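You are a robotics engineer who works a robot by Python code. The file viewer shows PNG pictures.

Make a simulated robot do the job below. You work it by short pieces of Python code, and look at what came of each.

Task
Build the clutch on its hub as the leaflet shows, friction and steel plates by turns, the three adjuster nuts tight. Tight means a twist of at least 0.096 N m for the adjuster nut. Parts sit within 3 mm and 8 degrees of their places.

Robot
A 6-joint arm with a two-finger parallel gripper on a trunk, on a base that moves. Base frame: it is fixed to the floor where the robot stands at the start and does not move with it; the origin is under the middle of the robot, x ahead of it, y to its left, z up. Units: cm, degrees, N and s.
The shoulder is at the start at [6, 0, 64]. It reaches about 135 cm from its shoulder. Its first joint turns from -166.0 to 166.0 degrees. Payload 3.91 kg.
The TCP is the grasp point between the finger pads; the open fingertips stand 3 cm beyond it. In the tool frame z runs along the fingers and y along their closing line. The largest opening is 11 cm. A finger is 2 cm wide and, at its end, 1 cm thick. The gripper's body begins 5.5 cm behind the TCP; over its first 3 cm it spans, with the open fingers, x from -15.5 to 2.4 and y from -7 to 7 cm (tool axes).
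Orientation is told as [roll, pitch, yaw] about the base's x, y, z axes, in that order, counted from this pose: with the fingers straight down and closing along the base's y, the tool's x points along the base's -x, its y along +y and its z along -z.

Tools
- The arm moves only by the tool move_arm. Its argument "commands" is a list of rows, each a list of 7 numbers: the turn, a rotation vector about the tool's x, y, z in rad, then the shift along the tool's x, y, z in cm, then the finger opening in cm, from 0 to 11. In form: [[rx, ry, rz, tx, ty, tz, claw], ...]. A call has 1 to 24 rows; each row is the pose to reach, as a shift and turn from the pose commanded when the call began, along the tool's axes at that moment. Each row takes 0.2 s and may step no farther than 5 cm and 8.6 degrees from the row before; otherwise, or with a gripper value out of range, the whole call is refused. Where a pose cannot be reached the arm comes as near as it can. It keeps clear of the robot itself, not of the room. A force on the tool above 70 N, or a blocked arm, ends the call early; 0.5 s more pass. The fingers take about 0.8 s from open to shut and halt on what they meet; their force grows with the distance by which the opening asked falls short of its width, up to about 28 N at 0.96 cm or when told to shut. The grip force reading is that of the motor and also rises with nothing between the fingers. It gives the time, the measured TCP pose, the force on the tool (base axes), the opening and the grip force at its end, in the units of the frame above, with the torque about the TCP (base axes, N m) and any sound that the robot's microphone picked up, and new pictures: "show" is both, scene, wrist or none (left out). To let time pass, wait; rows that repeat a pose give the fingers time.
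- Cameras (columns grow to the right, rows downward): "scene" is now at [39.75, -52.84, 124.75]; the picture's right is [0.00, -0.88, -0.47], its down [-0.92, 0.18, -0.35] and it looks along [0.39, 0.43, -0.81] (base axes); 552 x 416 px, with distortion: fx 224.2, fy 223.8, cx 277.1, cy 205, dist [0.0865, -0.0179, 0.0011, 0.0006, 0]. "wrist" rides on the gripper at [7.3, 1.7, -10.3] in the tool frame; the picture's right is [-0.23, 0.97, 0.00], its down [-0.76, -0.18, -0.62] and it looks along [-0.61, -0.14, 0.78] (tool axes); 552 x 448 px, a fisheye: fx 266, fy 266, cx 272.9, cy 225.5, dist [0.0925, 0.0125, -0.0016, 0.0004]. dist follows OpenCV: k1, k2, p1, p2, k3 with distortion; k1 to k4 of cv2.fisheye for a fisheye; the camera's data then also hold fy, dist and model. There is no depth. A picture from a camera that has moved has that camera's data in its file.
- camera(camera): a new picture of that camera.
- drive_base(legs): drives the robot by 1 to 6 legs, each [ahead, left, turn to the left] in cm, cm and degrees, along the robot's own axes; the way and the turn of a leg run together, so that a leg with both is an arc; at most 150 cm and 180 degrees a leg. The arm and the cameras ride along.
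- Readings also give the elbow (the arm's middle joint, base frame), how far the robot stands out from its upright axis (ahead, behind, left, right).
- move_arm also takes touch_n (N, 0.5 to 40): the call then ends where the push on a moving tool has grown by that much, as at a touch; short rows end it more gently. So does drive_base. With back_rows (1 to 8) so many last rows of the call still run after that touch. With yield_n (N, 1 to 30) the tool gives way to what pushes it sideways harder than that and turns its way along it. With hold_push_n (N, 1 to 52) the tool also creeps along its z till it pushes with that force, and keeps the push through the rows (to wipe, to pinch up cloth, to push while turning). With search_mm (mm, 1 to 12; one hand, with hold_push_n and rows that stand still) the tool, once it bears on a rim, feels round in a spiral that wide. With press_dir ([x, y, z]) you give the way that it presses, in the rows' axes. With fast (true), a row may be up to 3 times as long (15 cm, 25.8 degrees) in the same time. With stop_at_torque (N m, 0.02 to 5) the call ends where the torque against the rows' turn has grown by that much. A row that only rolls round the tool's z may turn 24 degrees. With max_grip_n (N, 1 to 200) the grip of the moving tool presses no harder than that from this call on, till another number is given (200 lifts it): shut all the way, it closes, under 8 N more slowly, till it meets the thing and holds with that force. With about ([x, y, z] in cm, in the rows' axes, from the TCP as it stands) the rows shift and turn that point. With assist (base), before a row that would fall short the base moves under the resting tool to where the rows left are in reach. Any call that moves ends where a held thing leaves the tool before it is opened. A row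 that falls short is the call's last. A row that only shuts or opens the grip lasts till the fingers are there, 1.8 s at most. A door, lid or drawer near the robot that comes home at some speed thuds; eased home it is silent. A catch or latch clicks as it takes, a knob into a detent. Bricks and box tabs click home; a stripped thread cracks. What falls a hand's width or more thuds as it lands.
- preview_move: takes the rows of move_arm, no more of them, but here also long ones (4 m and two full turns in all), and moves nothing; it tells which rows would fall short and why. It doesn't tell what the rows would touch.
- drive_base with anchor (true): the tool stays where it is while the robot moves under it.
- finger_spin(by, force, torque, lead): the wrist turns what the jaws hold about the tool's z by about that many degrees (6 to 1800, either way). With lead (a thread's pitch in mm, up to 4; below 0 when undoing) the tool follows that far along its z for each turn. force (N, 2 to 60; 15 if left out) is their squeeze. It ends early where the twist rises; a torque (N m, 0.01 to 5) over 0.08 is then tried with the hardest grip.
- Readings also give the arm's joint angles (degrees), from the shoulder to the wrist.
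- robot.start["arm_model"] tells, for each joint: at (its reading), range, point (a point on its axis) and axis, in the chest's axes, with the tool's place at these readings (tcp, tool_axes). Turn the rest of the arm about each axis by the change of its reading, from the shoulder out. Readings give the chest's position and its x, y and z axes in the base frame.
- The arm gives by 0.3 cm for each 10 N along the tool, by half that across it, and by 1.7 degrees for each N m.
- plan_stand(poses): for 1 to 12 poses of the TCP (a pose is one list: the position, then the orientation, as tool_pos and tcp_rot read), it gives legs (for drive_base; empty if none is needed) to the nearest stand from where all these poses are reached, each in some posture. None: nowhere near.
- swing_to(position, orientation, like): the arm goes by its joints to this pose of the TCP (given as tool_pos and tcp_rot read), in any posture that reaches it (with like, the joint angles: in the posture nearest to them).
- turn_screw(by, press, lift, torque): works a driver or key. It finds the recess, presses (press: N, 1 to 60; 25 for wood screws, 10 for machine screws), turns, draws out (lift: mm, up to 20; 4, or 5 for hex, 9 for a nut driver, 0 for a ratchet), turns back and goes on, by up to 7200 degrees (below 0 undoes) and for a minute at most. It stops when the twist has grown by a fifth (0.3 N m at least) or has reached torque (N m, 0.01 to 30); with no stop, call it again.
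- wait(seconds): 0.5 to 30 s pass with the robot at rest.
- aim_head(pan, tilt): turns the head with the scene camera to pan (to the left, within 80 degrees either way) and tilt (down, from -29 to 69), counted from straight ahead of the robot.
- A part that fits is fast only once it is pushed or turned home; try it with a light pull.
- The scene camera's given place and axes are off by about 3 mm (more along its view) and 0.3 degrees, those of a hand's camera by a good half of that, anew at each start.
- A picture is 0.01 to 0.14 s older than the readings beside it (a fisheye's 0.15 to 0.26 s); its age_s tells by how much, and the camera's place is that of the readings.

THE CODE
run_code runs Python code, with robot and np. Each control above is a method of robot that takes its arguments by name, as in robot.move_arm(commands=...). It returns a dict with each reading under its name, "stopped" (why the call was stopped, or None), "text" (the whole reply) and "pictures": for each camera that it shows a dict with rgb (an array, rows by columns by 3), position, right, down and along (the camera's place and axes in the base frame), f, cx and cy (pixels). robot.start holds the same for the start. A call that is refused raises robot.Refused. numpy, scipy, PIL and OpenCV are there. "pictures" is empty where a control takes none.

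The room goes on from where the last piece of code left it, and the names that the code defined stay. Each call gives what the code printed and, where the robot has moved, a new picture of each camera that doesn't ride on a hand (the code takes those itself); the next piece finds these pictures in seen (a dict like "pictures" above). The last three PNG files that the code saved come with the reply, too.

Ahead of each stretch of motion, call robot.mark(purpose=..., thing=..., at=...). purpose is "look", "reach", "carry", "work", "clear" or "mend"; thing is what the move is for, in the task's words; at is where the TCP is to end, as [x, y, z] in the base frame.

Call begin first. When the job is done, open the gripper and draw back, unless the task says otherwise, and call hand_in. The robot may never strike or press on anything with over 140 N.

Request:
begin()

```text
The code runs in /workdir/runs/start0.
time_s: 0.0
tool_pos: [25.36, -56.25, 118.28]
tcp_rot: [-0.1, -0.1, 0.0]
wrist_force: [-0.2, 0.9, -0.2]
wrist_torque: [-0.02, 0.0, 0.01]
grip_width: 11.01
finger_force: 0.1
joint angles: [71.1, 1.9, 0.0, 76.2, 0.1, 101.6, -71.0]
elbow: [8.01, -6.13, 123.08]
robot x, y, heading: [-0.09, -0.09, 0.2]
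stands out: [41.1, 30.5, 30.5, 63.3]
chest position: [6.06, -0.1, 64.05]
chest axes: [[1.0, 0.0, -0.0017], [0.0, 1.0, 0.002], [0.0017, -0.002, 1.0]]
head pan, tilt: [28.1, -23.0]
at 0 s; pictures: scene
```

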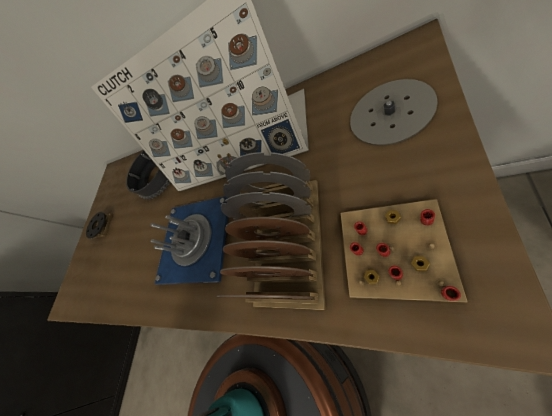

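```python
import json, os
from PIL import Image
print(os.getcwd())
for k,v in robot.start.items():
    if k!='pictures': print(k, v)
for k,v in robot.start['pictures'].items():
    print(k, {a:b for a,b in v.items() if a!='rgb'})
s=robot.camera(camera='scene'); w=robot.camera(camera='wrist')
print(s['text']); print(w['text'])
S0=s['pictures']['scene']; W0=w['pictures']['wrist']
print({a:b for a,b in S0.items() if a!='rgb'});print({a:b for a,b in W0.items() if a!='rgb'})
Image.fromarray(S0['rgb']).resize((1656,1248),Image.LANCZOS).save('s0.png')
Image.fromarray(W0['rgb']).resize((1104,896),Image.LANCZOS).save('w0.png')
print([m for m in dir(robot) if not m.startswith('_')])
```

```text
/workdir/runs/start0
stopped None
text time_s: 0.0
tool_pos: [25.36, -56.25, 118.28]
tcp_rot: [-0.1, -0.1, 0.0]
wrist_force: [-0.2, 0.9, -0.2]
wrist_torque: [-0.02, 0.0, 0.01]
grip_width: 11.01
finger_force: 0.1
joint angles: [71.1, 1.9, 0.0, 76.2, 0.1, 101.6, -71.0]
elbow: [8.01, -6.13, 123.08]
robot x, y, heading: [-0.09, -0.09, 0.2]
stands out: [41.1, 30.5, 30.5, 63.3]
chest position: [6.06, -0.1, 64.05]
chest axes: [[1.0, 0.0, -0.0017], [0.0, 1.0, 0.002], [0.0017, -0.002, 1.0]]
head pan, tilt: [28.1, -23.0]
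time_s 0.0
tool_pos [25.36, -56.25, 118.28]
tcp_rot [-0.1, -0.1, 0.0]
wrist_force [-0.2, 0.9, -0.2]
wrist_torque [-0.02, 0.0, 0.01]
grip_width 11.01
finger_force 0.1
joint angles [71.1, 1.9, 0.0, 76.2, 0.1, 101.6, -71.0]
elbow [8.01, -6.13, 123.08]
robot x, y, heading [-0.09, -0.09, 0.2]
stands out [41.1, 30.5, 30.5, 63.3]
chest position [6.06, -0.1, 64.05]
chest axes [[1.0, 0.0, -0.0017], [0.0, 1.0, 0.002], [0.0017, -0.002, 1.0]]
head pan, tilt [28.1, -23.0]
arm_model {'at': [71.08, 1.88, 0.0, 76.24, 0.11, 101.65, -71.02], 'range': [[-164.0, 164.0], [-84.0, 118.0], [0.0, 0.0], [2.0, 147.0], [-164.0, 164.0], [-115.0, 115.0], [-172.0, 172.0]], 'point': [[-0.08, 0.1, -14.94], [-0.11, 0.13, 0.06], [0.05, -0.38, 17.84], [1.92, -5.96, 59.17], [7.16, -21.25, 67.34], [18.95, -55.68, 75.1], [18.98, -55.72, 68.1]], 'axis': [[0.0017, -0.002, -1.0], [0.946, 0.3242, 0.0009], [0.0, 0.0, 0.0], [0.946, 0.3242, 0.0009], [0.3169, -0.9253, 0.2083], [0.9459, 0.3245, 0.0027], [0.0047, -0.0053, -1.0]], 'slides': [False, False, False, False, False, False, False], 'tcp': [19.04, -55.79, 54.6], 'tool_axes': [[-1.0, 0.0007, -0.0047], [0.0007, 1.0, -0.0053], [0.0047, -0.0053, -1.0]]}
scene {'position': array([ 39.75, -52.84, 124.75]), 'right': array([ 0.    , -0.8826, -0.4701]), 'down': array([-0.9198,  0.1845, -0.3464]), 'along': array([ 0.3925,  0.4324, -0.8118]), 'f': 224.2, 'cx': 277.1, 'cy': 205.0, 'fy': 223.8, 'dist': array([ 0.0865, -0.0179,  0.0011,  0.0006,  0.    ]), 'model': 'radial', 'age_s': 0.036}
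wrist {'position': array([ 18.25, -54.57, 128.54]), 'right': array([ 0.2286,  0.9735, -0.0018]), 'down': array([ 0.7608, -0.1776,  0.6242]), 'along': array([ 0.6073, -0.144 , -0.7813]), 'f': 266.0, 'cx': 272.9, 'cy': 225.5, 'fy': 266.0, 'dist': array([ 0.0925,  0.0125, -0.0016,  0.0004]), 'model': 'fisheye', 'age_s': 0.247}
taken
taken
{'position': array([ 39.75, -52.84, 124.75]), 'right': array([ 0.    , -0.8826, -0.4701]), 'down': array([-0.9198,  0.1845, -0.3464]), 'along': array([ 0.3925,  0.4324, -0.8118]), 'f': 224.2, 'cx': 277.1, 'cy': 205.0, 'fy': 223.8, 'dist': array([ 0.0865, -0.0179,  0.0011,  0.0006,  0.    ]), 'model': 'radial', 'age_s': 0.036}
{'position': array([ 18.25, -54.57, 128.54]), 'right': array([ 0.2286,  0.9735, -0.0018]), 'down': array([ 0.7608, -0.1776,  0.6242]), 'along': array([ 0.6073, -0.144 , -0.7813]), 'f': 266.0, 'cx': 272.9, 'cy': 225.5, 'fy': 266.0, 'dist': array([ 0.0925,  0.0125, -0.0016,  0.0004]), 'model': 'fisheye', 'age_s': 0.247}
['Refused', 'start']
at 0 s; pictures: s0.png, w0.png
```

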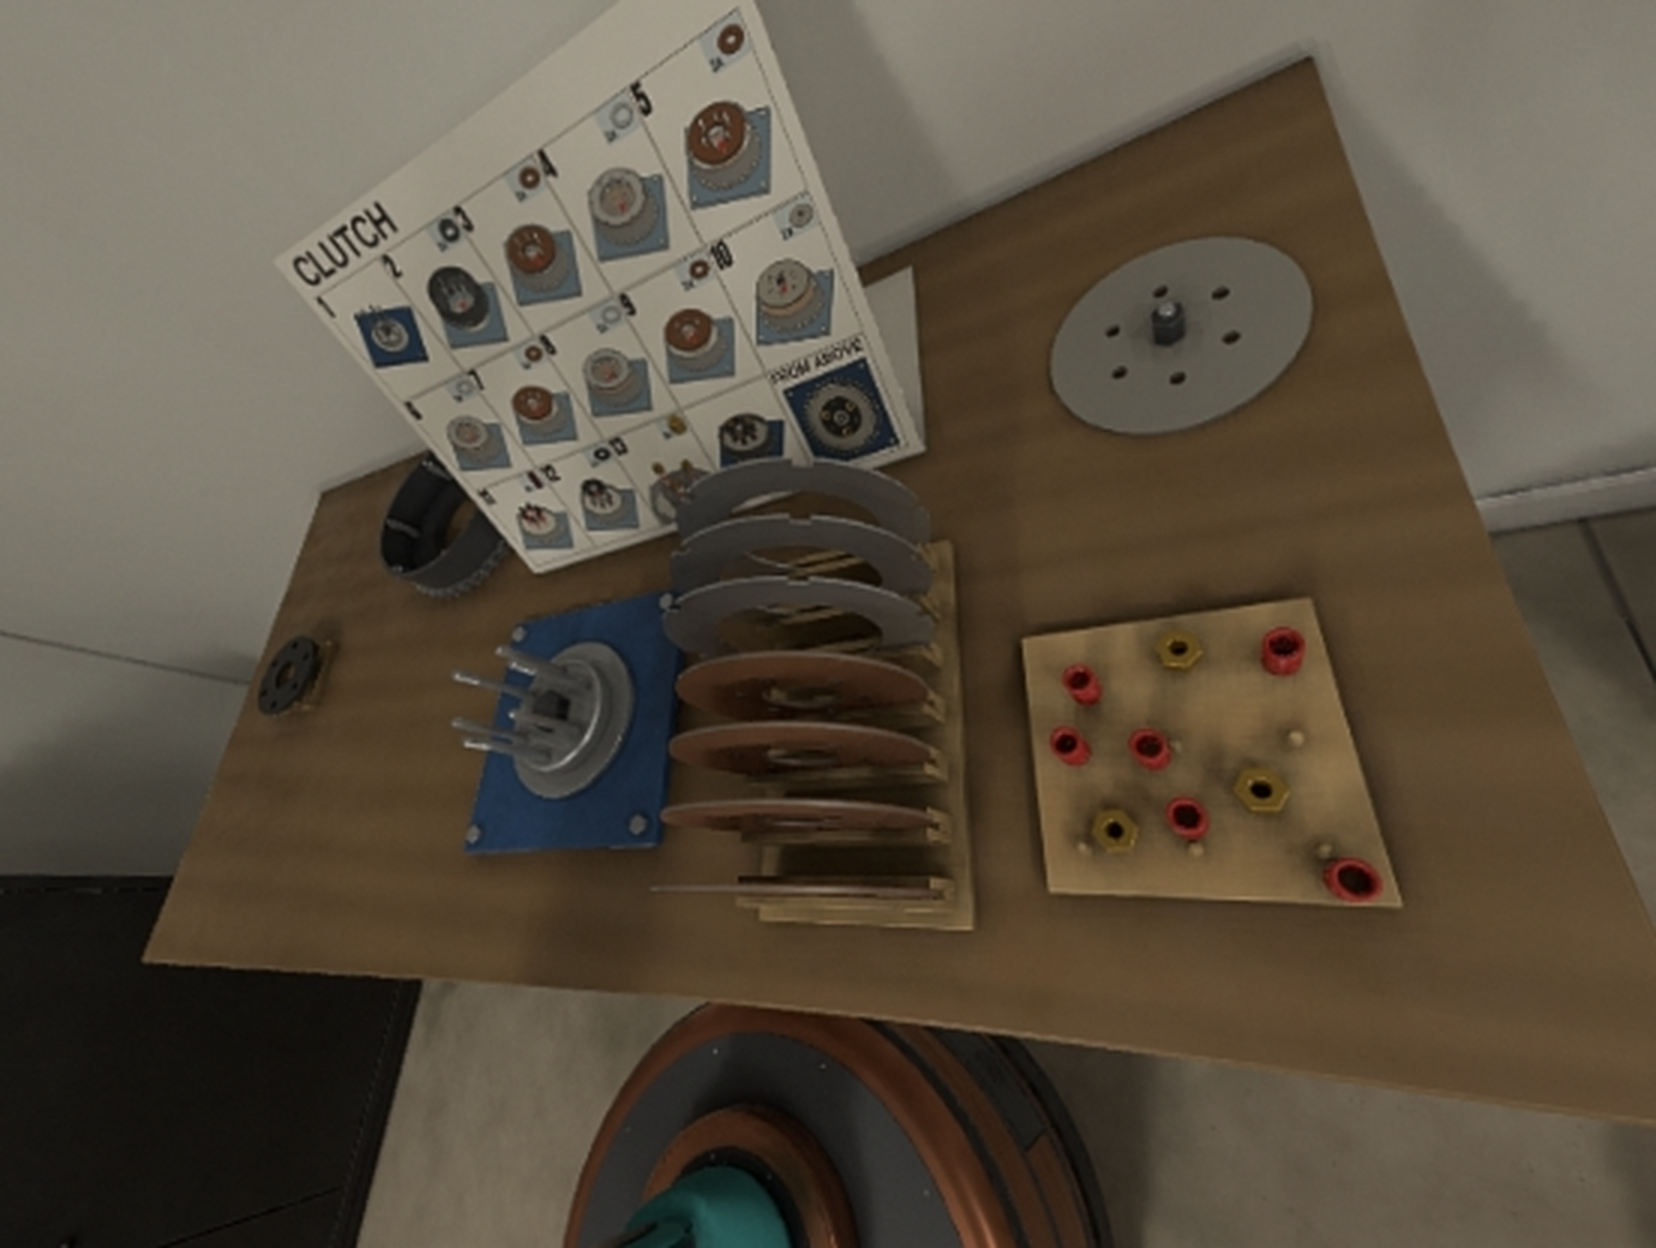

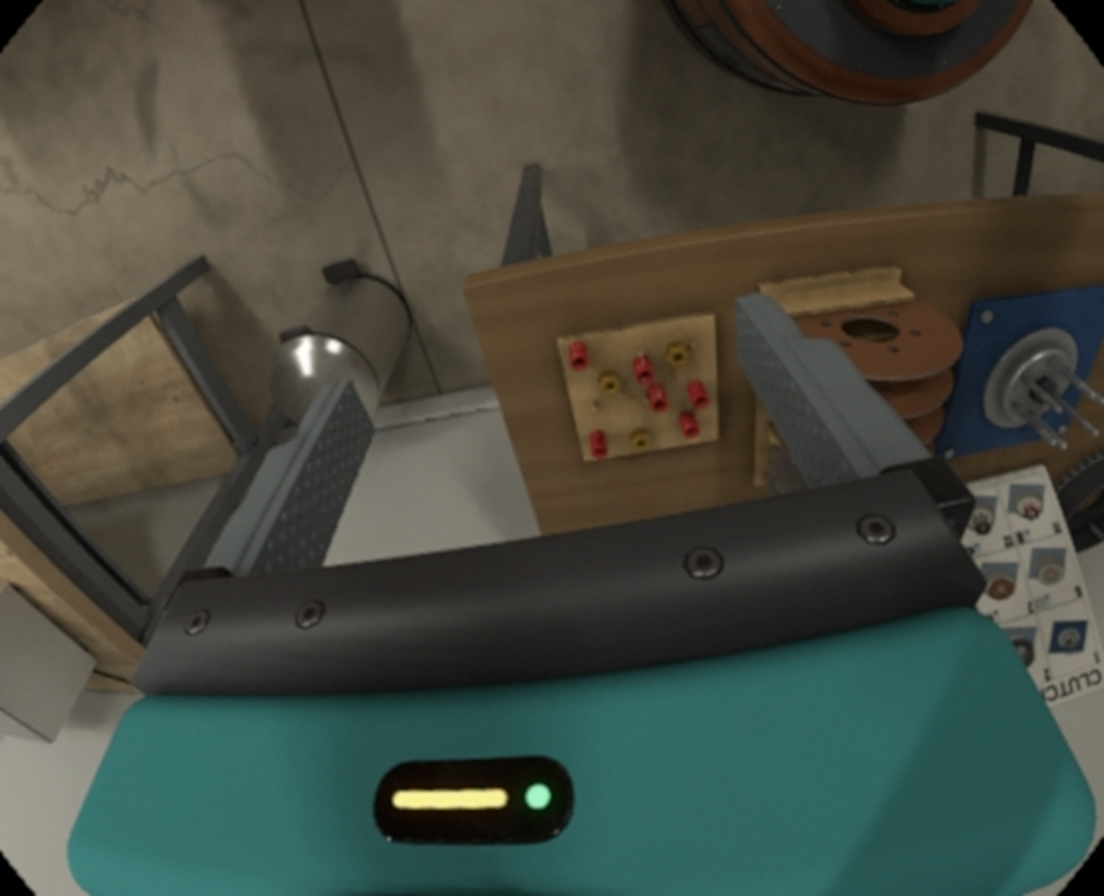

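```python
import cv2
from scipy.spatial.transform import Rotation as Rot
np.set_printoptions(precision=3,suppress=True,linewidth=160)
def camR(c):
    R=np.array([c['right'],c['down'],c['along']],float).T
    u,s,vt=np.linalg.svd(R); return u@vt
def Kof(c): return np.array([[c['f'],0,c['cx']],[0,c['fy'],c['cy']],[0,0,1.]])
def proj(c,P):
    P=np.atleast_2d(np.array(P,float)); Q=(P-c['position'])@camR(c)
    if c['model']=='fisheye':
        r=np.hypot(Q[:,0],Q[:,1]); th=np.arctan2(r,Q[:,2]); k=c['dist']
        td=th*(1+k[0]*th**2+k[1]*th**4+k[2]*th**6+k[3]*th**8); s=td/np.maximum(r,1e-9)
        return np.c_[c['f']*Q[:,0]*s+c['cx'],c['fy']*Q[:,1]*s+c['cy']]
    x=Q[:,0]/Q[:,2];y=Q[:,1]/Q[:,2];k1,k2,p1,p2,k3=c['dist'];r2=x*x+y*y
    d=1+k1*r2+k2*r2**2+k3*r2**3
    xd=x*d+2*p1*x*y+p2*(r2+2*x*x); yd=y*d+p1*(r2+2*y*y)+2*p2*x*y
    return np.c_[c['f']*xd+c['cx'],c['fy']*yd+c['cy']]
def ray(c,uv):
    uv=np.atleast_2d(np.array(uv,float))
    xd=(uv[:,0]-c['cx'])/c['f']; yd=(uv[:,1]-c['cy'])/c['fy']
    if c['model']=='fisheye':
        td=np.hypot(xd,yd); th=td.copy(); k=c['dist']
        for i in range(30):
            f=th*(1+k[0]*th**2+k[1]*th**4+k[2]*th**6+k[3]*th**8)-td
            df=1+3*k[0]*th**2+5*k[1]*th**4+7*k[2]*th**6+9*k[3]*th**8; th-=f/df
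        s=np.sin(th)/np.maximum(td,1e-9); D=np.c_[xd*s,yd*s,np.cos(th)]
    else:
        k1,k2,p1,p2,k3=c['dist']; x=xd.copy();y=yd.copy()
        for i in range(60):
            r2=x*x+y*y; d=1+k1*r2+k2*r2**2+k3*r2**3
            x,y=(xd-2*p1*x*y-p2*(r2+2*x*x))/d,(yd-p1*(r2+2*y*y)-2*p2*x*y)/d
        D=np.c_[x,y,np.ones_like(x)]; D/=np.linalg.norm(D,axis=1)[:,None]
    return D@camR(c).T
def onz(c,uv,z):
    d=ray(c,uv); t=(z-c['position'][2])/d[:,2]; return c['position']+d*t[:,None]
def tri(obs):
    A=np.zeros((3,3));b=np.zeros(3)
    for c,uv in obs:
        d=ray(c,uv)[0]; M=np.eye(3)-np.outer(d,d); A+=M; b+=M@c['position']
    P=np.linalg.solve(A,b)
    return P,[np.round(proj(c,P)[0]-np.array(uv),1) for c,uv in obs]
def crop(c,x0,y0,x1,y1,k,name,pts=None,gamma=1.0):
    im=c['rgb'] if isinstance(c,dict) else c
    a=im[y0:y1,x0:x1]
    a=cv2.resize(a,None,fx=k,fy=k,interpolation=cv2.INTER_CUBIC)
    if gamma!=1: a=(255*(a/255.)**gamma).astype(np.uint8)
    a=np.ascontiguousarray(a)
    st=10 if k>=6 else 20
    for x in range((x0//st+1)*st,x1,st):
        X=int((x-x0+.5)*k); cv2.line(a,(X,0),(X,8),(255,255,0),1); cv2.putText(a,str(x),(X-12,20),0,0.38,(255,255,0),1)
    for y in range((y0//st+1)*st,y1,st):
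        Y=int((y-y0+.5)*k); cv2.line(a,(0,Y),(8,Y),(255,255,0),1); cv2.putText(a,str(y),(10,Y+4),0,0.38,(255,255,0),1)
    if pts is not None:
        for p in pts:
            if np.all(np.abs(p)<1e4): cv2.circle(a,(int(round((p[0]-x0+.5)*k-.5)),int(round((p[1]-y0+.5)*k-.5))),1,(0,255,0),-1)
    Image.fromarray(a).save(name)
s2=robot.camera(camera='scene')['pictures']['scene']
print(np.abs(s2['rgb'].astype(int)-S0['rgb']).mean())
f3=lambda x,y:((x+.5)/3-.5,(y+.5)/3-.5); f2=lambda x,y:((x+.5)/2-.5,(y+.5)/2-.5)
for n,a,b in [('board near right',(1402,906),(557,339)),('board near left',(1050,891),(714,315)),('board far left',(1022,637),(718,440)),('board far right',(1311,599),(585,461)),('nut1',(1114,830),(678,353)),('nut2',(1261,790),(609,382)),('nut3',(1178,649),(640,440)),('bolt',(638,824),(987,317))]:
    print(n,tri([(S0,f3(*a)),(W0,f2(*b))]))
crop(S0,85,0,315,200,6,'a.png')
crop(S0,70,140,240,300,7,'b.png',gamma=.7)
```

```text
0.8043739548494984
board near right (array([ 40.31 , -58.878,  83.656]), [array([-0.7,  0.1]), array([-0.4,  0.1])])
board near left (array([ 40.639, -44.306,  84.195]), [array([-1.,  0.]), array([-0.8,  0.1])])
board far left (array([ 55.103, -44.636,  84.505]), [array([-0.8,  0.1]), array([-0.7,  0.1])])
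board far right (array([ 54.455, -59.014,  84.842]), [array([-0.9,  0.3]), array([-0.5,  0.2])])
nut1 (array([ 43.549, -48.091,  84.846]), [array([-0.9,  0.1]), array([-0.7,  0.1])])
nut2 (array([ 45.188, -54.909,  85.019]), [array([-0.7,  0.1]), array([-0.4,  0.1])])
nut3 (array([ 52.698, -52.866,  85.162]), [array([-0.5,  0.1]), array([-0.3,  0.1])])
bolt (array([ 45.563, -14.291,  84.247]), [array([-1. , -0.1]), array([-1. , -0.3])])
at 0 s; pictures: a.png, b.png
```

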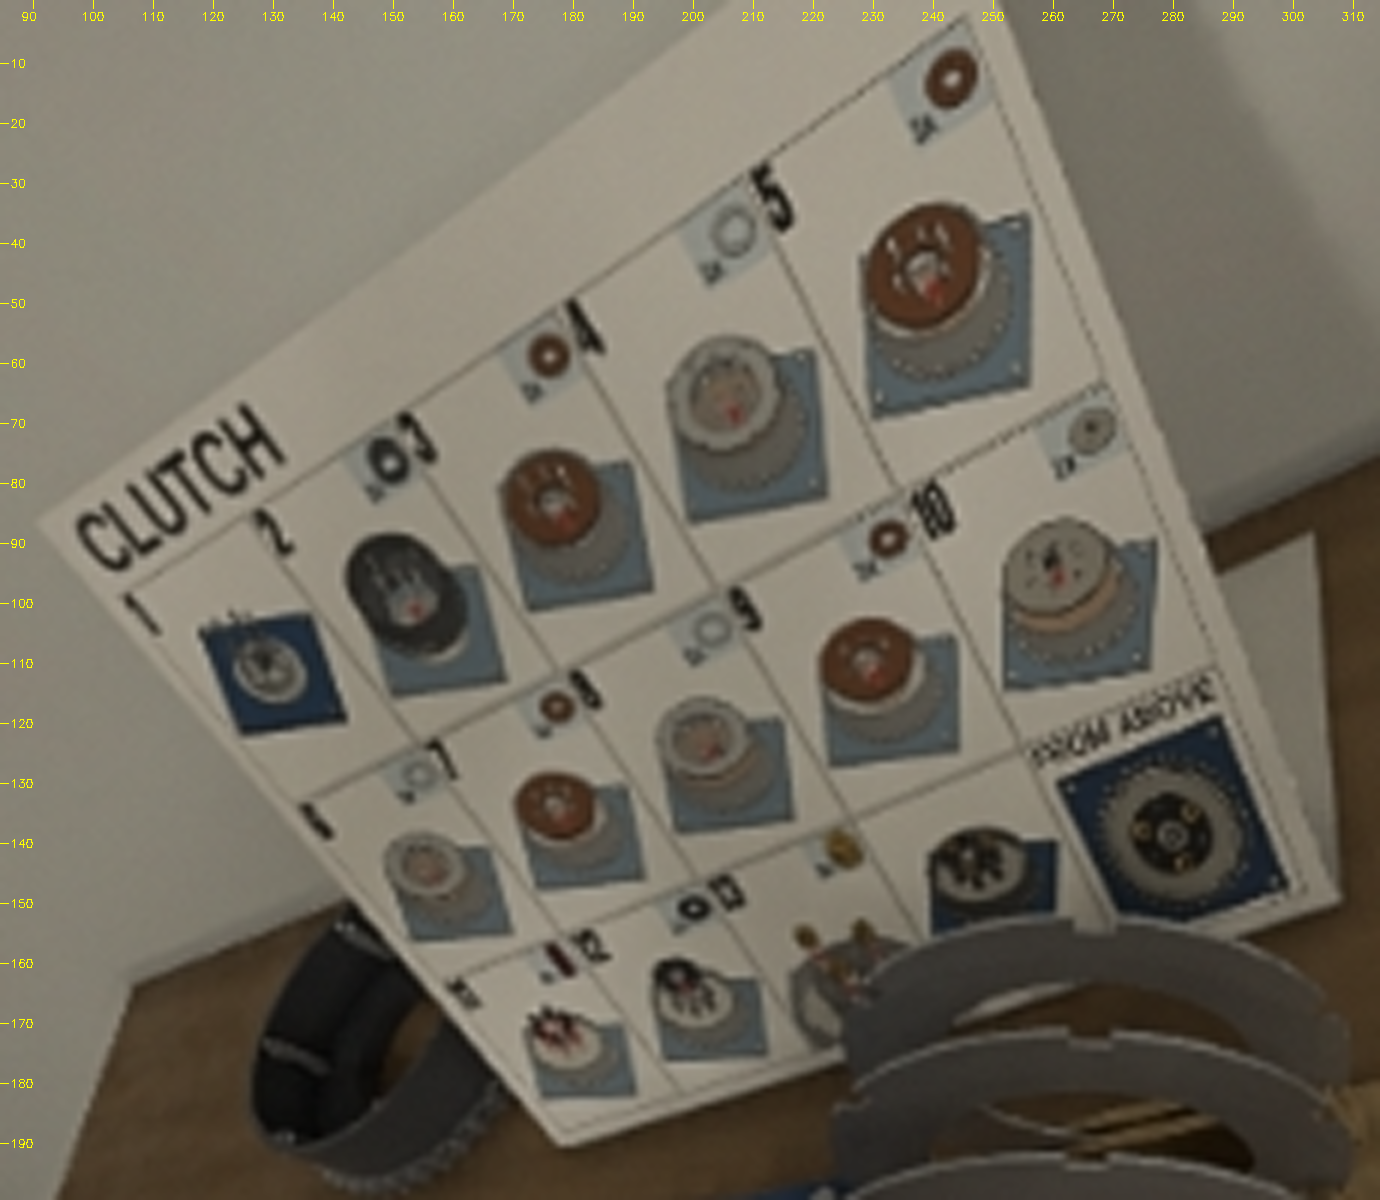

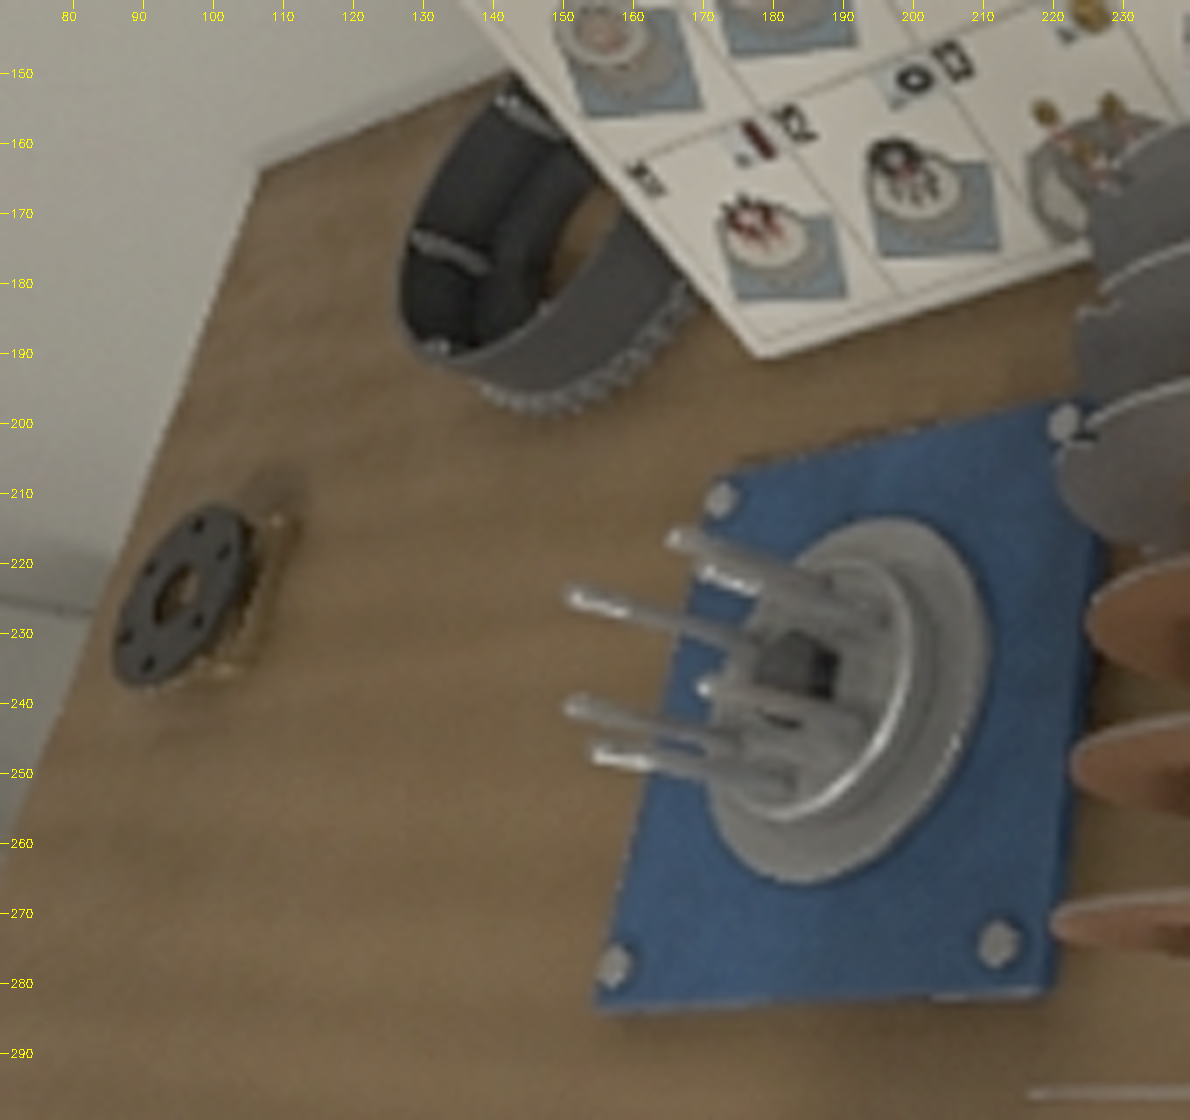

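```python
def ortho(c,z,xr,yr,ppc,name=None,grid=5,gamma=.8,ret=False):
    # picture: up=+x, left=+y
    xs=np.arange(xr[1],xr[0],-1/ppc); ys=np.arange(yr[1],yr[0],-1/ppc)
    X,Y=np.meshgrid(xs,ys,indexing='ij'); P=np.c_[X.ravel(),Y.ravel(),np.full(X.size,z)]
    uv=proj(c,P).astype(np.float32); Q=(P-c['position'])@camR(c)
    if c['model']!='fisheye': uv[(Q[:,2]<=0)|(np.hypot(Q[:,0],Q[:,1])>1.7*Q[:,2])]=-10
    uv=uv.reshape(X.shape+(2,))
    a=cv2.remap(c['rgb'],uv[...,0],uv[...,1],cv2.INTER_CUBIC)
    if ret: return a
    a=np.ascontiguousarray((255*(a/255.)**gamma).astype(np.uint8))
    if grid:
        for x in np.arange(np.ceil(xr[0]/grid)*grid,xr[1],grid):
            r=int(round((xr[1]-x)*ppc)); cv2.putText(a,'%g'%x,(2,r+4),0,.4,(255,255,0),1)
            for y in np.arange(np.ceil(yr[0]/grid)*grid,yr[1],grid):
                q=int(round((yr[1]-y)*ppc)); cv2.drawMarker(a,(q,r),(0,255,255),cv2.MARKER_CROSS,5,1)
        for y in np.arange(np.ceil(yr[0]/grid)*grid,yr[1],grid):
            q=int(round((yr[1]-y)*ppc)); cv2.putText(a,'%g'%y,(q-10,12),0,.4,(255,255,0),1)
    if name: Image.fromarray(a).save(name)
    return a
ortho(S0,83.5,(25,105),(-75,55),11,'a.png')
crop(W0,370,120,552,300,6,'b.png',gamma=.7)
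crop(S0,210,140,480,320,5,'c.png',gamma=.7)
```

```text
at 0 s; pictures: a.png, b.png, c.png
```

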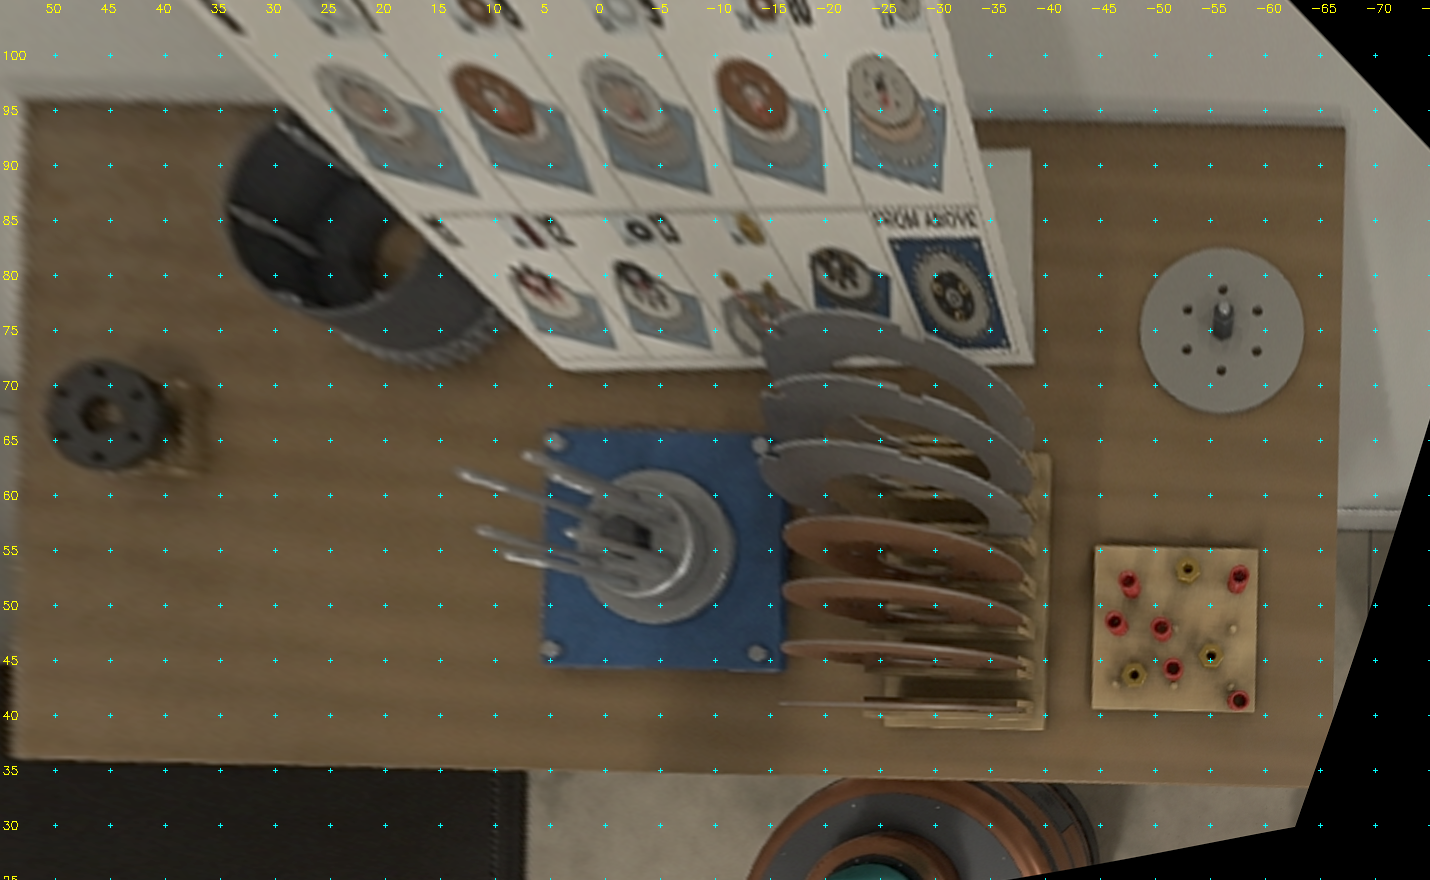

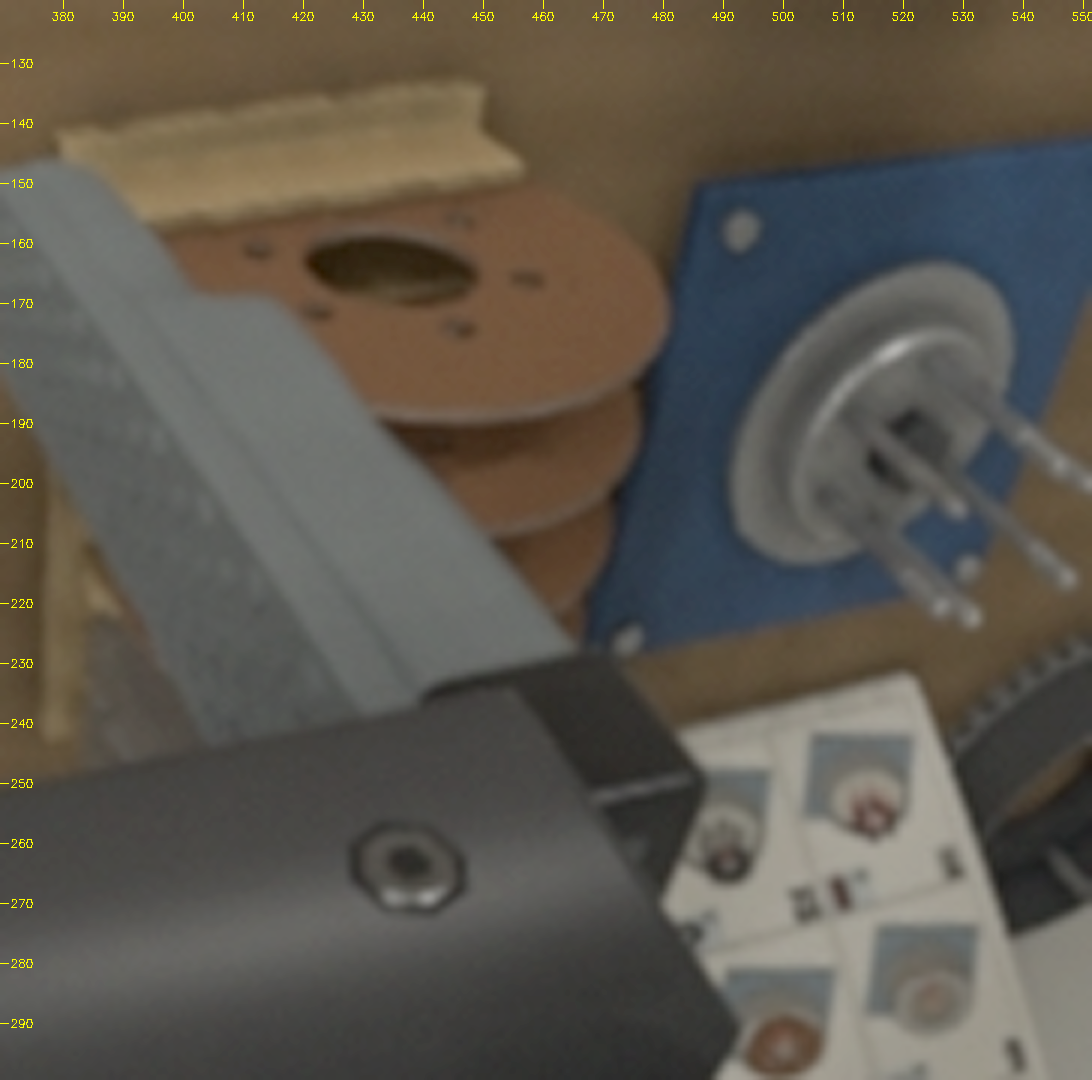

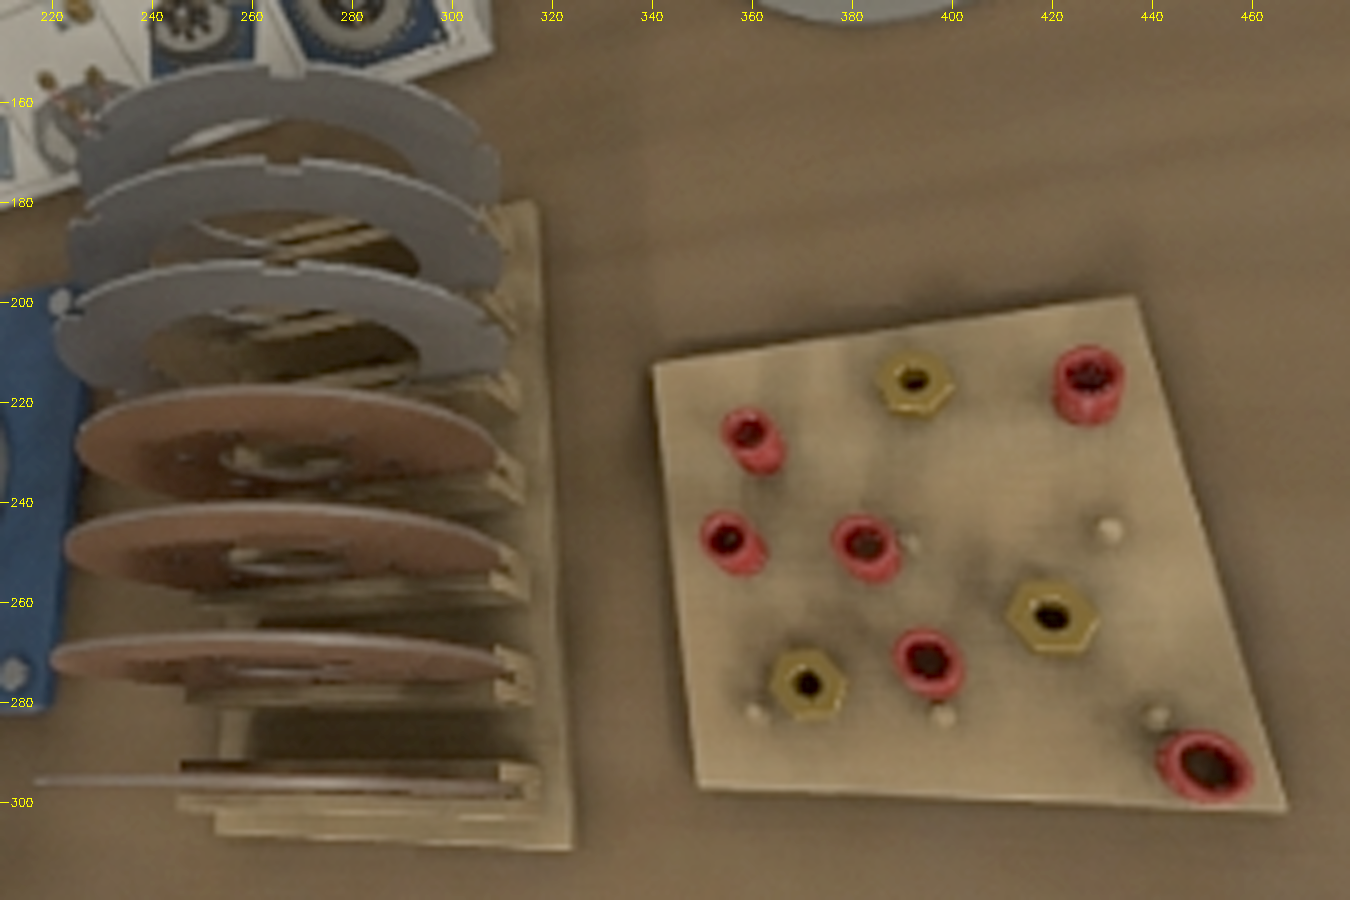

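```python
def onplane(c,uv,p0,n):
    d=ray(c,uv); n=np.array(n,float); t=((np.array(p0)-c['position'])@n)/(d@n); return c['position']+d*t[:,None]
print('leaflet bl',tri([(S0,(178.5,190.5)),(W0,(521,232))]))
print('leaflet tl',tri([(S0,(90,86)),(W0,f2(1104,690))]), onplane(S0,(90,86),(0,4.5,0),(0,1,0)))
print('flange etc')
for a,b in [((170.5,237.7),(529,204)),((165.5,216.3),(531.5,222.5)),((151,225),(547.5,215.7)),((170,221),(526.5,220.5)),((155,247.3),(546,197))]:
    print(tri([(S0,a),(W0,b)]))
print('bolts',tri([(S0,(172.5,210.7)),(W0,(531,214))]),tri([(S0,(221.7,200)),(W0,(474,226))]))
print('plate top',onplane(S0,[(217,296),(240,296),(270,296),(300,296.5)],(40.3,0,0),(1,0,0)))
crop(W0,470,150,552,235,12,'a.png',gamma=.7)
crop(S0,140,200,225,285,12,'b.png',gamma=.7)
```

```text
leaflet bl (array([72.49 ,  5.459, 82.376]), [array([-0.5, -0.1]), array([-0.4, -0.2])])
leaflet tl (array([ 84.171,   0.944, 111.109]), [array([-1.4, -0.9]), array([-0.5, -0.8])]) [[ 87.101   4.5   109.943]]
flange etc
(array([53.123, -8.174, 91.969]), [array([-0.6, -0.1]), array([-0.6, -0.3])])
(array([58.744, -5.058, 92.092]), [array([-0.6, -0.1]), array([-0.5, -0.3])])
(array([56.848, -1.767, 92.952]), [array([-0.6, -0.1]), array([-0.5, -0.3])])
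(array([56.785, -8.167, 92.944]), [array([-0.7, -0.1]), array([-0.6, -0.3])])
(array([51.111, -5.212, 93.08 ]), [array([-0.8, -0.1]), array([-0.7, -0.4])])
bolts (array([65.236,  5.272, 83.223]), [array([-0.6, -0.1]), array([-0.6, -0.3])]) (array([ 64.301, -14.373,  83.949]), [array([-0.6, -0.1]), array([-0.6, -0.2])])
plate top [[ 40.3   -37.114 107.149]
 [ 40.3   -38.326 105.241]
 [ 40.3   -40.572 103.248]
 [ 40.3   -42.529 100.117]]
at 0 s; pictures: a.png, b.png
```

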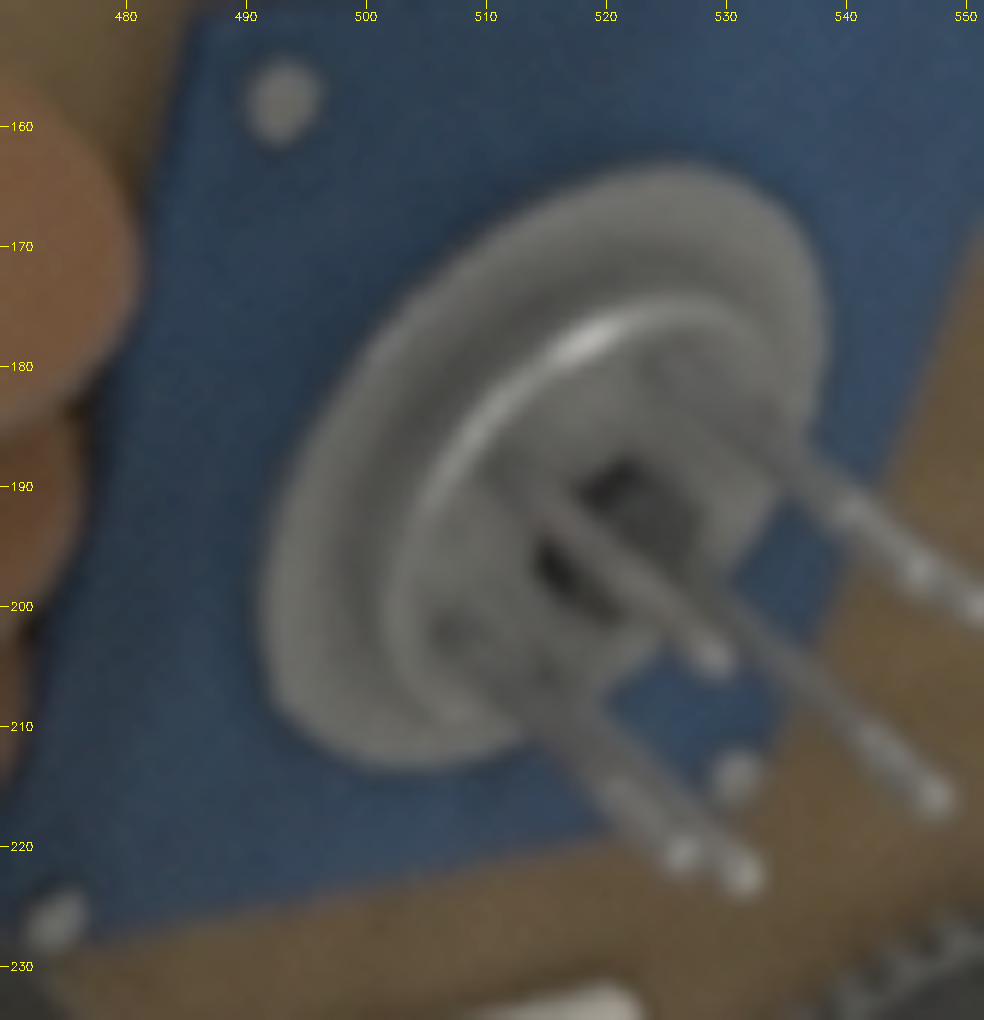

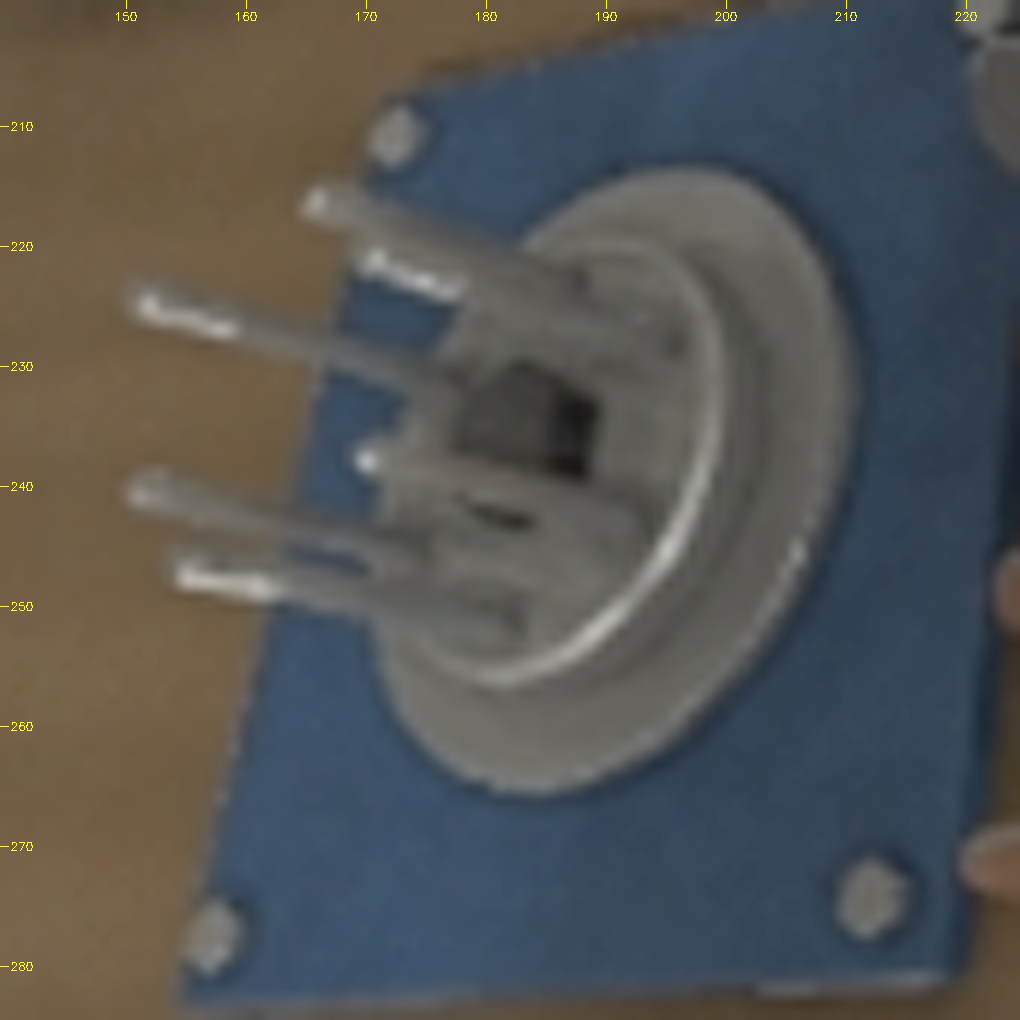

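```python
from scipy.spatial.transform import Slerp
from scipy.optimize import least_squares
R0=np.diag([-1.,1,-1])
def RPY(r,p,y): return Rot.from_euler('xyz',[r,p,y],degrees=True).as_matrix()@R0
def toRPY(R): return Rot.from_matrix(R@R0).as_euler('xyz',degrees=True)
def Rz(a): return Rot.from_euler('z',a,degrees=True).as_matrix()
def Rx(a): return Rot.from_euler('x',a,degrees=True).as_matrix()
def Ry(a): return Rot.from_euler('y',a,degrees=True).as_matrix()
def ang(A,B): return np.degrees(Rot.from_matrix(A.T@B).magnitude())
AM=robot.start['arm_model']
class St: pass
st=St()
def upd(r):
    st.r=r; st.p=np.array(r['tool_pos'],float); st.R=RPY(*r['tcp_rot']); st.q=np.array(r['joint angles'],float)
    st.w=r['grip_width']; st.F=np.array(r['wrist_force']); st.T=np.array(r['wrist_torque'])
    st.cp=np.array(r['chest position']); st.cR=np.array(r['chest axes']).T
upd(robot.start); st.g=11.0; st.cmd=(st.p.copy(),st.R.copy())
def FK(q,full=False):
    T=np.eye(4); pts=[]
    for i in range(7):
        a=np.array(AM['axis'][i]); p=np.array(AM['point'][i])
        pts.append(T[:3,:3]@p+T[:3,3])
        if np.linalg.norm(a)<.5: continue
        Ri=Rot.from_rotvec(a/np.linalg.norm(a)*np.radians(q[i]-AM['at'][i])).as_matrix()
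        M=np.eye(4); M[:3,:3]=Ri; M[:3,3]=p-Ri@p; T=T@M
    p=st.cp+st.cR@(T[:3,:3]@np.array(AM['tcp'])+T[:3,3]); R=st.cR@T[:3,:3]@np.array(AM['tool_axes']).T
    if full: return p,R,np.array([st.cp+st.cR@x for x in pts])
    return p,R
JI=[0,1,3,4,5,6]
def IK(p,R,q0):
    def f(x):
        q=np.zeros(7); q[JI]=x; pp,RR=FK(q)
        return np.r_[pp-p,30*Rot.from_matrix(RR.T@R).as_rotvec()]
    o=least_squares(f,np.array(q0)[JI],method='lm'); q=np.zeros(7); q[JI]=o.x
    return q,np.linalg.norm(o.fun)
print(FK(st.q,True))
def path(wps,v=4.0,wv=7.0,start=None,g0=None,blend=4.0,ease=True):
    """wps: list of (p,R[,grip]); smooth path with rounded corners -> list of (p,R,g)"""
    p0,Rs=start if start is not None else st.cmd
    P=[np.array(p0,float)];Rr=[Rs];G=[st.g if g0 is None else g0]
    for w in wps:
        P.append(np.array(w[0],float));Rr.append(w[1] if w[1] is not None else Rr[-1]);G.append(w[2] if len(w)>2 and w[2] is not None else G[-1])
    n=len(P); vs=[w[3] if len(w)>3 else v for w in wps]
    L=[max(np.linalg.norm(P[i+1]-P[i])/vs[i],ang(Rr[i],Rr[i+1])/wv,0.05) for i in range(n-1)]
    S=np.r_[0,np.cumsum(L)]; sl=Slerp(S,Rot.from_matrix(np.array(Rr))); P=np.array(P)
    def lin(s): return np.array([np.interp(s,S,P[:,k]) for k in range(3)]),sl([min(max(s,0),S[-1])])[0]
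    def at(s):
        for i in range(1,n-1):
            b1=min(L[i-1]*min(.5,blend/max(np.linalg.norm(P[i]-P[i-1]),1e-6)),L[i-1]/2); b2=min(L[i]*min(.5,blend/max(np.linalg.norm(P[i+1]-P[i]),1e-6)),L[i]/2)
            b=min(b1,b2)
            if b>1e-6 and abs(s-S[i])<b:
                u=(s-S[i]+b)/(2*b); pa,Ra=lin(S[i]-b+u*b); pb,Rb=lin(S[i]+u*b)
                return pa*(1-u)+pb*u,(Ra*Rot.from_rotvec(u*(Ra.inv()*Rb).as_rotvec()))
        return lin(s)
    tot=S[-1]
    if ease:
        ta=min(2.0,np.sqrt(tot*2.0)); Tt=tot/min(1,ta/2.0)+ta; N=max(1,int(np.ceil(Tt-1e-6))); t=np.arange(1,N+1)*Tt/N; vm=tot/(Tt-ta)
        ss=np.where(t<ta,vm*t*t/(2*ta),np.where(t>Tt-ta,tot-vm*(Tt-t)**2/(2*ta),vm*(t-ta/2)))
    else:
        N=max(1,int(np.ceil(tot-1e-6))); ss=np.arange(1,N+1)*tot/N
    out=[]
    for s in ss:
        p,R=at(s); out.append((p,R.as_matrix(),float(np.interp(s,S,G))))
    return out
def rows(pts,base=None):
    p0,Rb=base if base is not None else st.cmd
    return [[*map(float,Rot.from_matrix(Rb.T@R).as_rotvec()),*map(float,Rb.T@(p-p0)),float(np.clip(g,0,11))] for p,R,g in pts]
def brief(r):
    print('t',r['time_s'],'pos',r['tool_pos'],'rot',r['tcp_rot'],'F',r['wrist_force'],'T',r['wrist_torque'],'w',r['grip_width'],'ff',r['finger_force'],'q',r['joint angles'],'stop',r['stopped'])
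    known=('time_s','tool_pos','tcp_rot','wrist_force:','wrist_torque','grip_width','finger_force','joint angles','elbow','robot x','stands out','chest','head pan')
    for l in r['text'].split('\n'):
        if not l.startswith(known): print('   >',l)
def run(pts,quiet=False,**kw):
    n=len(pts); k=int(np.ceil(n/24)); idx=np.array_split(np.arange(n),k)
    for ii in idx:
        ch=[pts[i] for i in ii]
        r=robot.move_arm(commands=rows(ch),**kw); upd(r)
        if r['stopped']:
            st.cmd=(st.p.copy(),st.R.copy()); brief(r); return r
        st.cmd=(ch[-1][0].copy(),ch[-1][1].copy()); st.g=ch[-1][2]
    if not quiet: brief(r); print('   cmd-meas',st.cmd[0]-st.p,np.degrees(Rot.from_matrix(st.cmd[1]@st.R.T).as_rotvec()))
    return r
def check(pts,q0=None,every=3):
    q=st.q if q0 is None else q0
    for i,(p,R,g) in enumerate(pts):
        q,e=IK(p,R,q)
        if i%every==0 or i==len(pts)-1:
            J=FK(q,True)[2]; print(i,np.round(p,1),np.round(q[JI]),'e%.2f'%e,'elb',np.round(J[3]),'wr',np.round(J[5]))
    return q
PIC={}
def snap(name):
    a=robot.camera(camera='scene')['pictures']['scene']; b=robot.camera(camera='wrist')['pictures']['wrist']
    for c in (a,b): c['tp']=st.p.copy(); c['tR']=st.R.copy(); c['w']=st.w
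    PIC[name]=(a,b); return a,b
def big(c,name,k=2,gamma=.8):
    h,w=c['rgb'].shape[:2]; crop(c,0,0,w,h,k,name,gamma=gamma)
for c in (S0,W0): c['tp']=st.p.copy(); c['tR']=st.R.copy()
PIC['start']=(S0,W0)
print('scene in tool',st.R.T@(S0['position']-st.p),st.R.T@camR(S0)); print('wrist in tool',st.R.T@(W0['position']-st.p),st.R.T@camR(W0))
pts=path([((47,-22,110),RPY(0,-22,0))]); check(pts)
print(robot.preview_move(commands=rows(pts))['text'])
```

```text
(array([ 25.183, -56.045, 118.522]), array([[-1.   ,  0.001,  0.003],
       [ 0.001,  1.   , -0.005],
       [-0.003, -0.005, -1.   ]]), array([[  5.955,   0.03 ,  49.11 ],
       [  5.95 ,   0.03 ,  64.11 ],
       [  6.142,  -0.522,  81.889],
       [  8.085,  -6.199, 123.203],
       [ 13.333, -21.504, 131.339],
       [ 25.123, -55.951, 139.022],
       [ 25.143, -55.986, 132.022]]))
scene in tool [-14.401   3.399  -6.451] [[ 0.001  0.92  -0.391]
 [-0.882  0.185  0.434]
 [ 0.472  0.344  0.812]]
wrist in tool [  7.092   1.662 -10.275] [[-0.229 -0.762 -0.606]
 [ 0.974 -0.179 -0.143]
 [ 0.    -0.623  0.783]]
0 [ 25.8 -55.5 118.1] [ 70.   1.  77.   1. 101. -70.] e0.00 elb [  8.  -6. 123.] wr [ 26. -55. 139.]
3 [ 31.2 -47.  116. ] [ 64.  -5.  87.   5.  96. -63.] e0.00 elb [  6.   1. 124.] wr [ 29. -47. 136.]
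6 [ 37.2 -37.6 113.8] [ 54. -12.  95.  10.  89. -54.] e0.00 elb [  2.   6. 123.] wr [ 33. -38. 134.]
9 [ 43.1 -28.1 111.5] [ 42. -17. 102.  12.  81. -43.] e0.00 elb [ -3.   8. 122.] wr [ 37. -28. 131.]
12 [ 47. -22. 110.] [ 33. -19. 106.  12.  74. -35.] e0.00 elb [ -6.   8. 122.] wr [ 39. -22. 129.]
every row is in reach
at 0 s; pictures: scene
```

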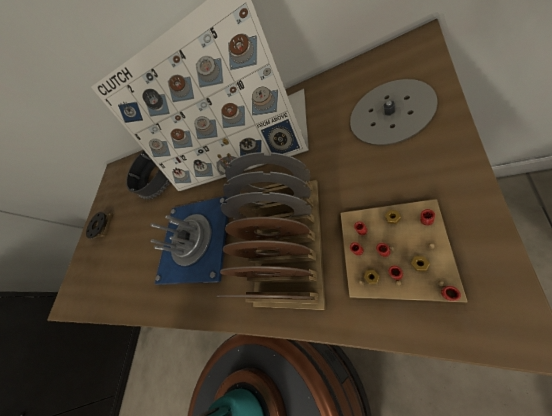

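```python
robot.mark(purpose='look',thing='leaflet and hub',at=[50,-13,105])
pts=path([((42,-28,111),RPY(0,-14,0)),((50,-13,105),RPY(0,-20,0))],blend=8)
r=run(pts)
a,b=snap('L0')
print(a['position'],st.R.T@(a['position']-st.p),st.R.T@(b['position']-st.p))
big(a,'a.png'); big(b,'b.png')
```

```text
t 4.2 pos [50.01, -13.11, 105.11] rot [-0.1, -19.8, -0.1] F [-0.8, -0.2, -0.4] T [-0.01, 0.01, -0.01] w 11.01 ff 0.1 q [19.4, -19.8, 0.0, 111.3, 6.7, 69.7, -20.5] stop None
   > joints allow a turn about the tool's z of: [190.0, -150.0]
   cmd-meas [-0.01  0.11 -0.11] [ 0.094 -0.2    0.134]
[ 61.3   -9.62 116.16] [-14.36    3.498  -6.581] [  7.327   1.704 -10.421]
at 4 s; pictures: scene, a.png, b.png
```

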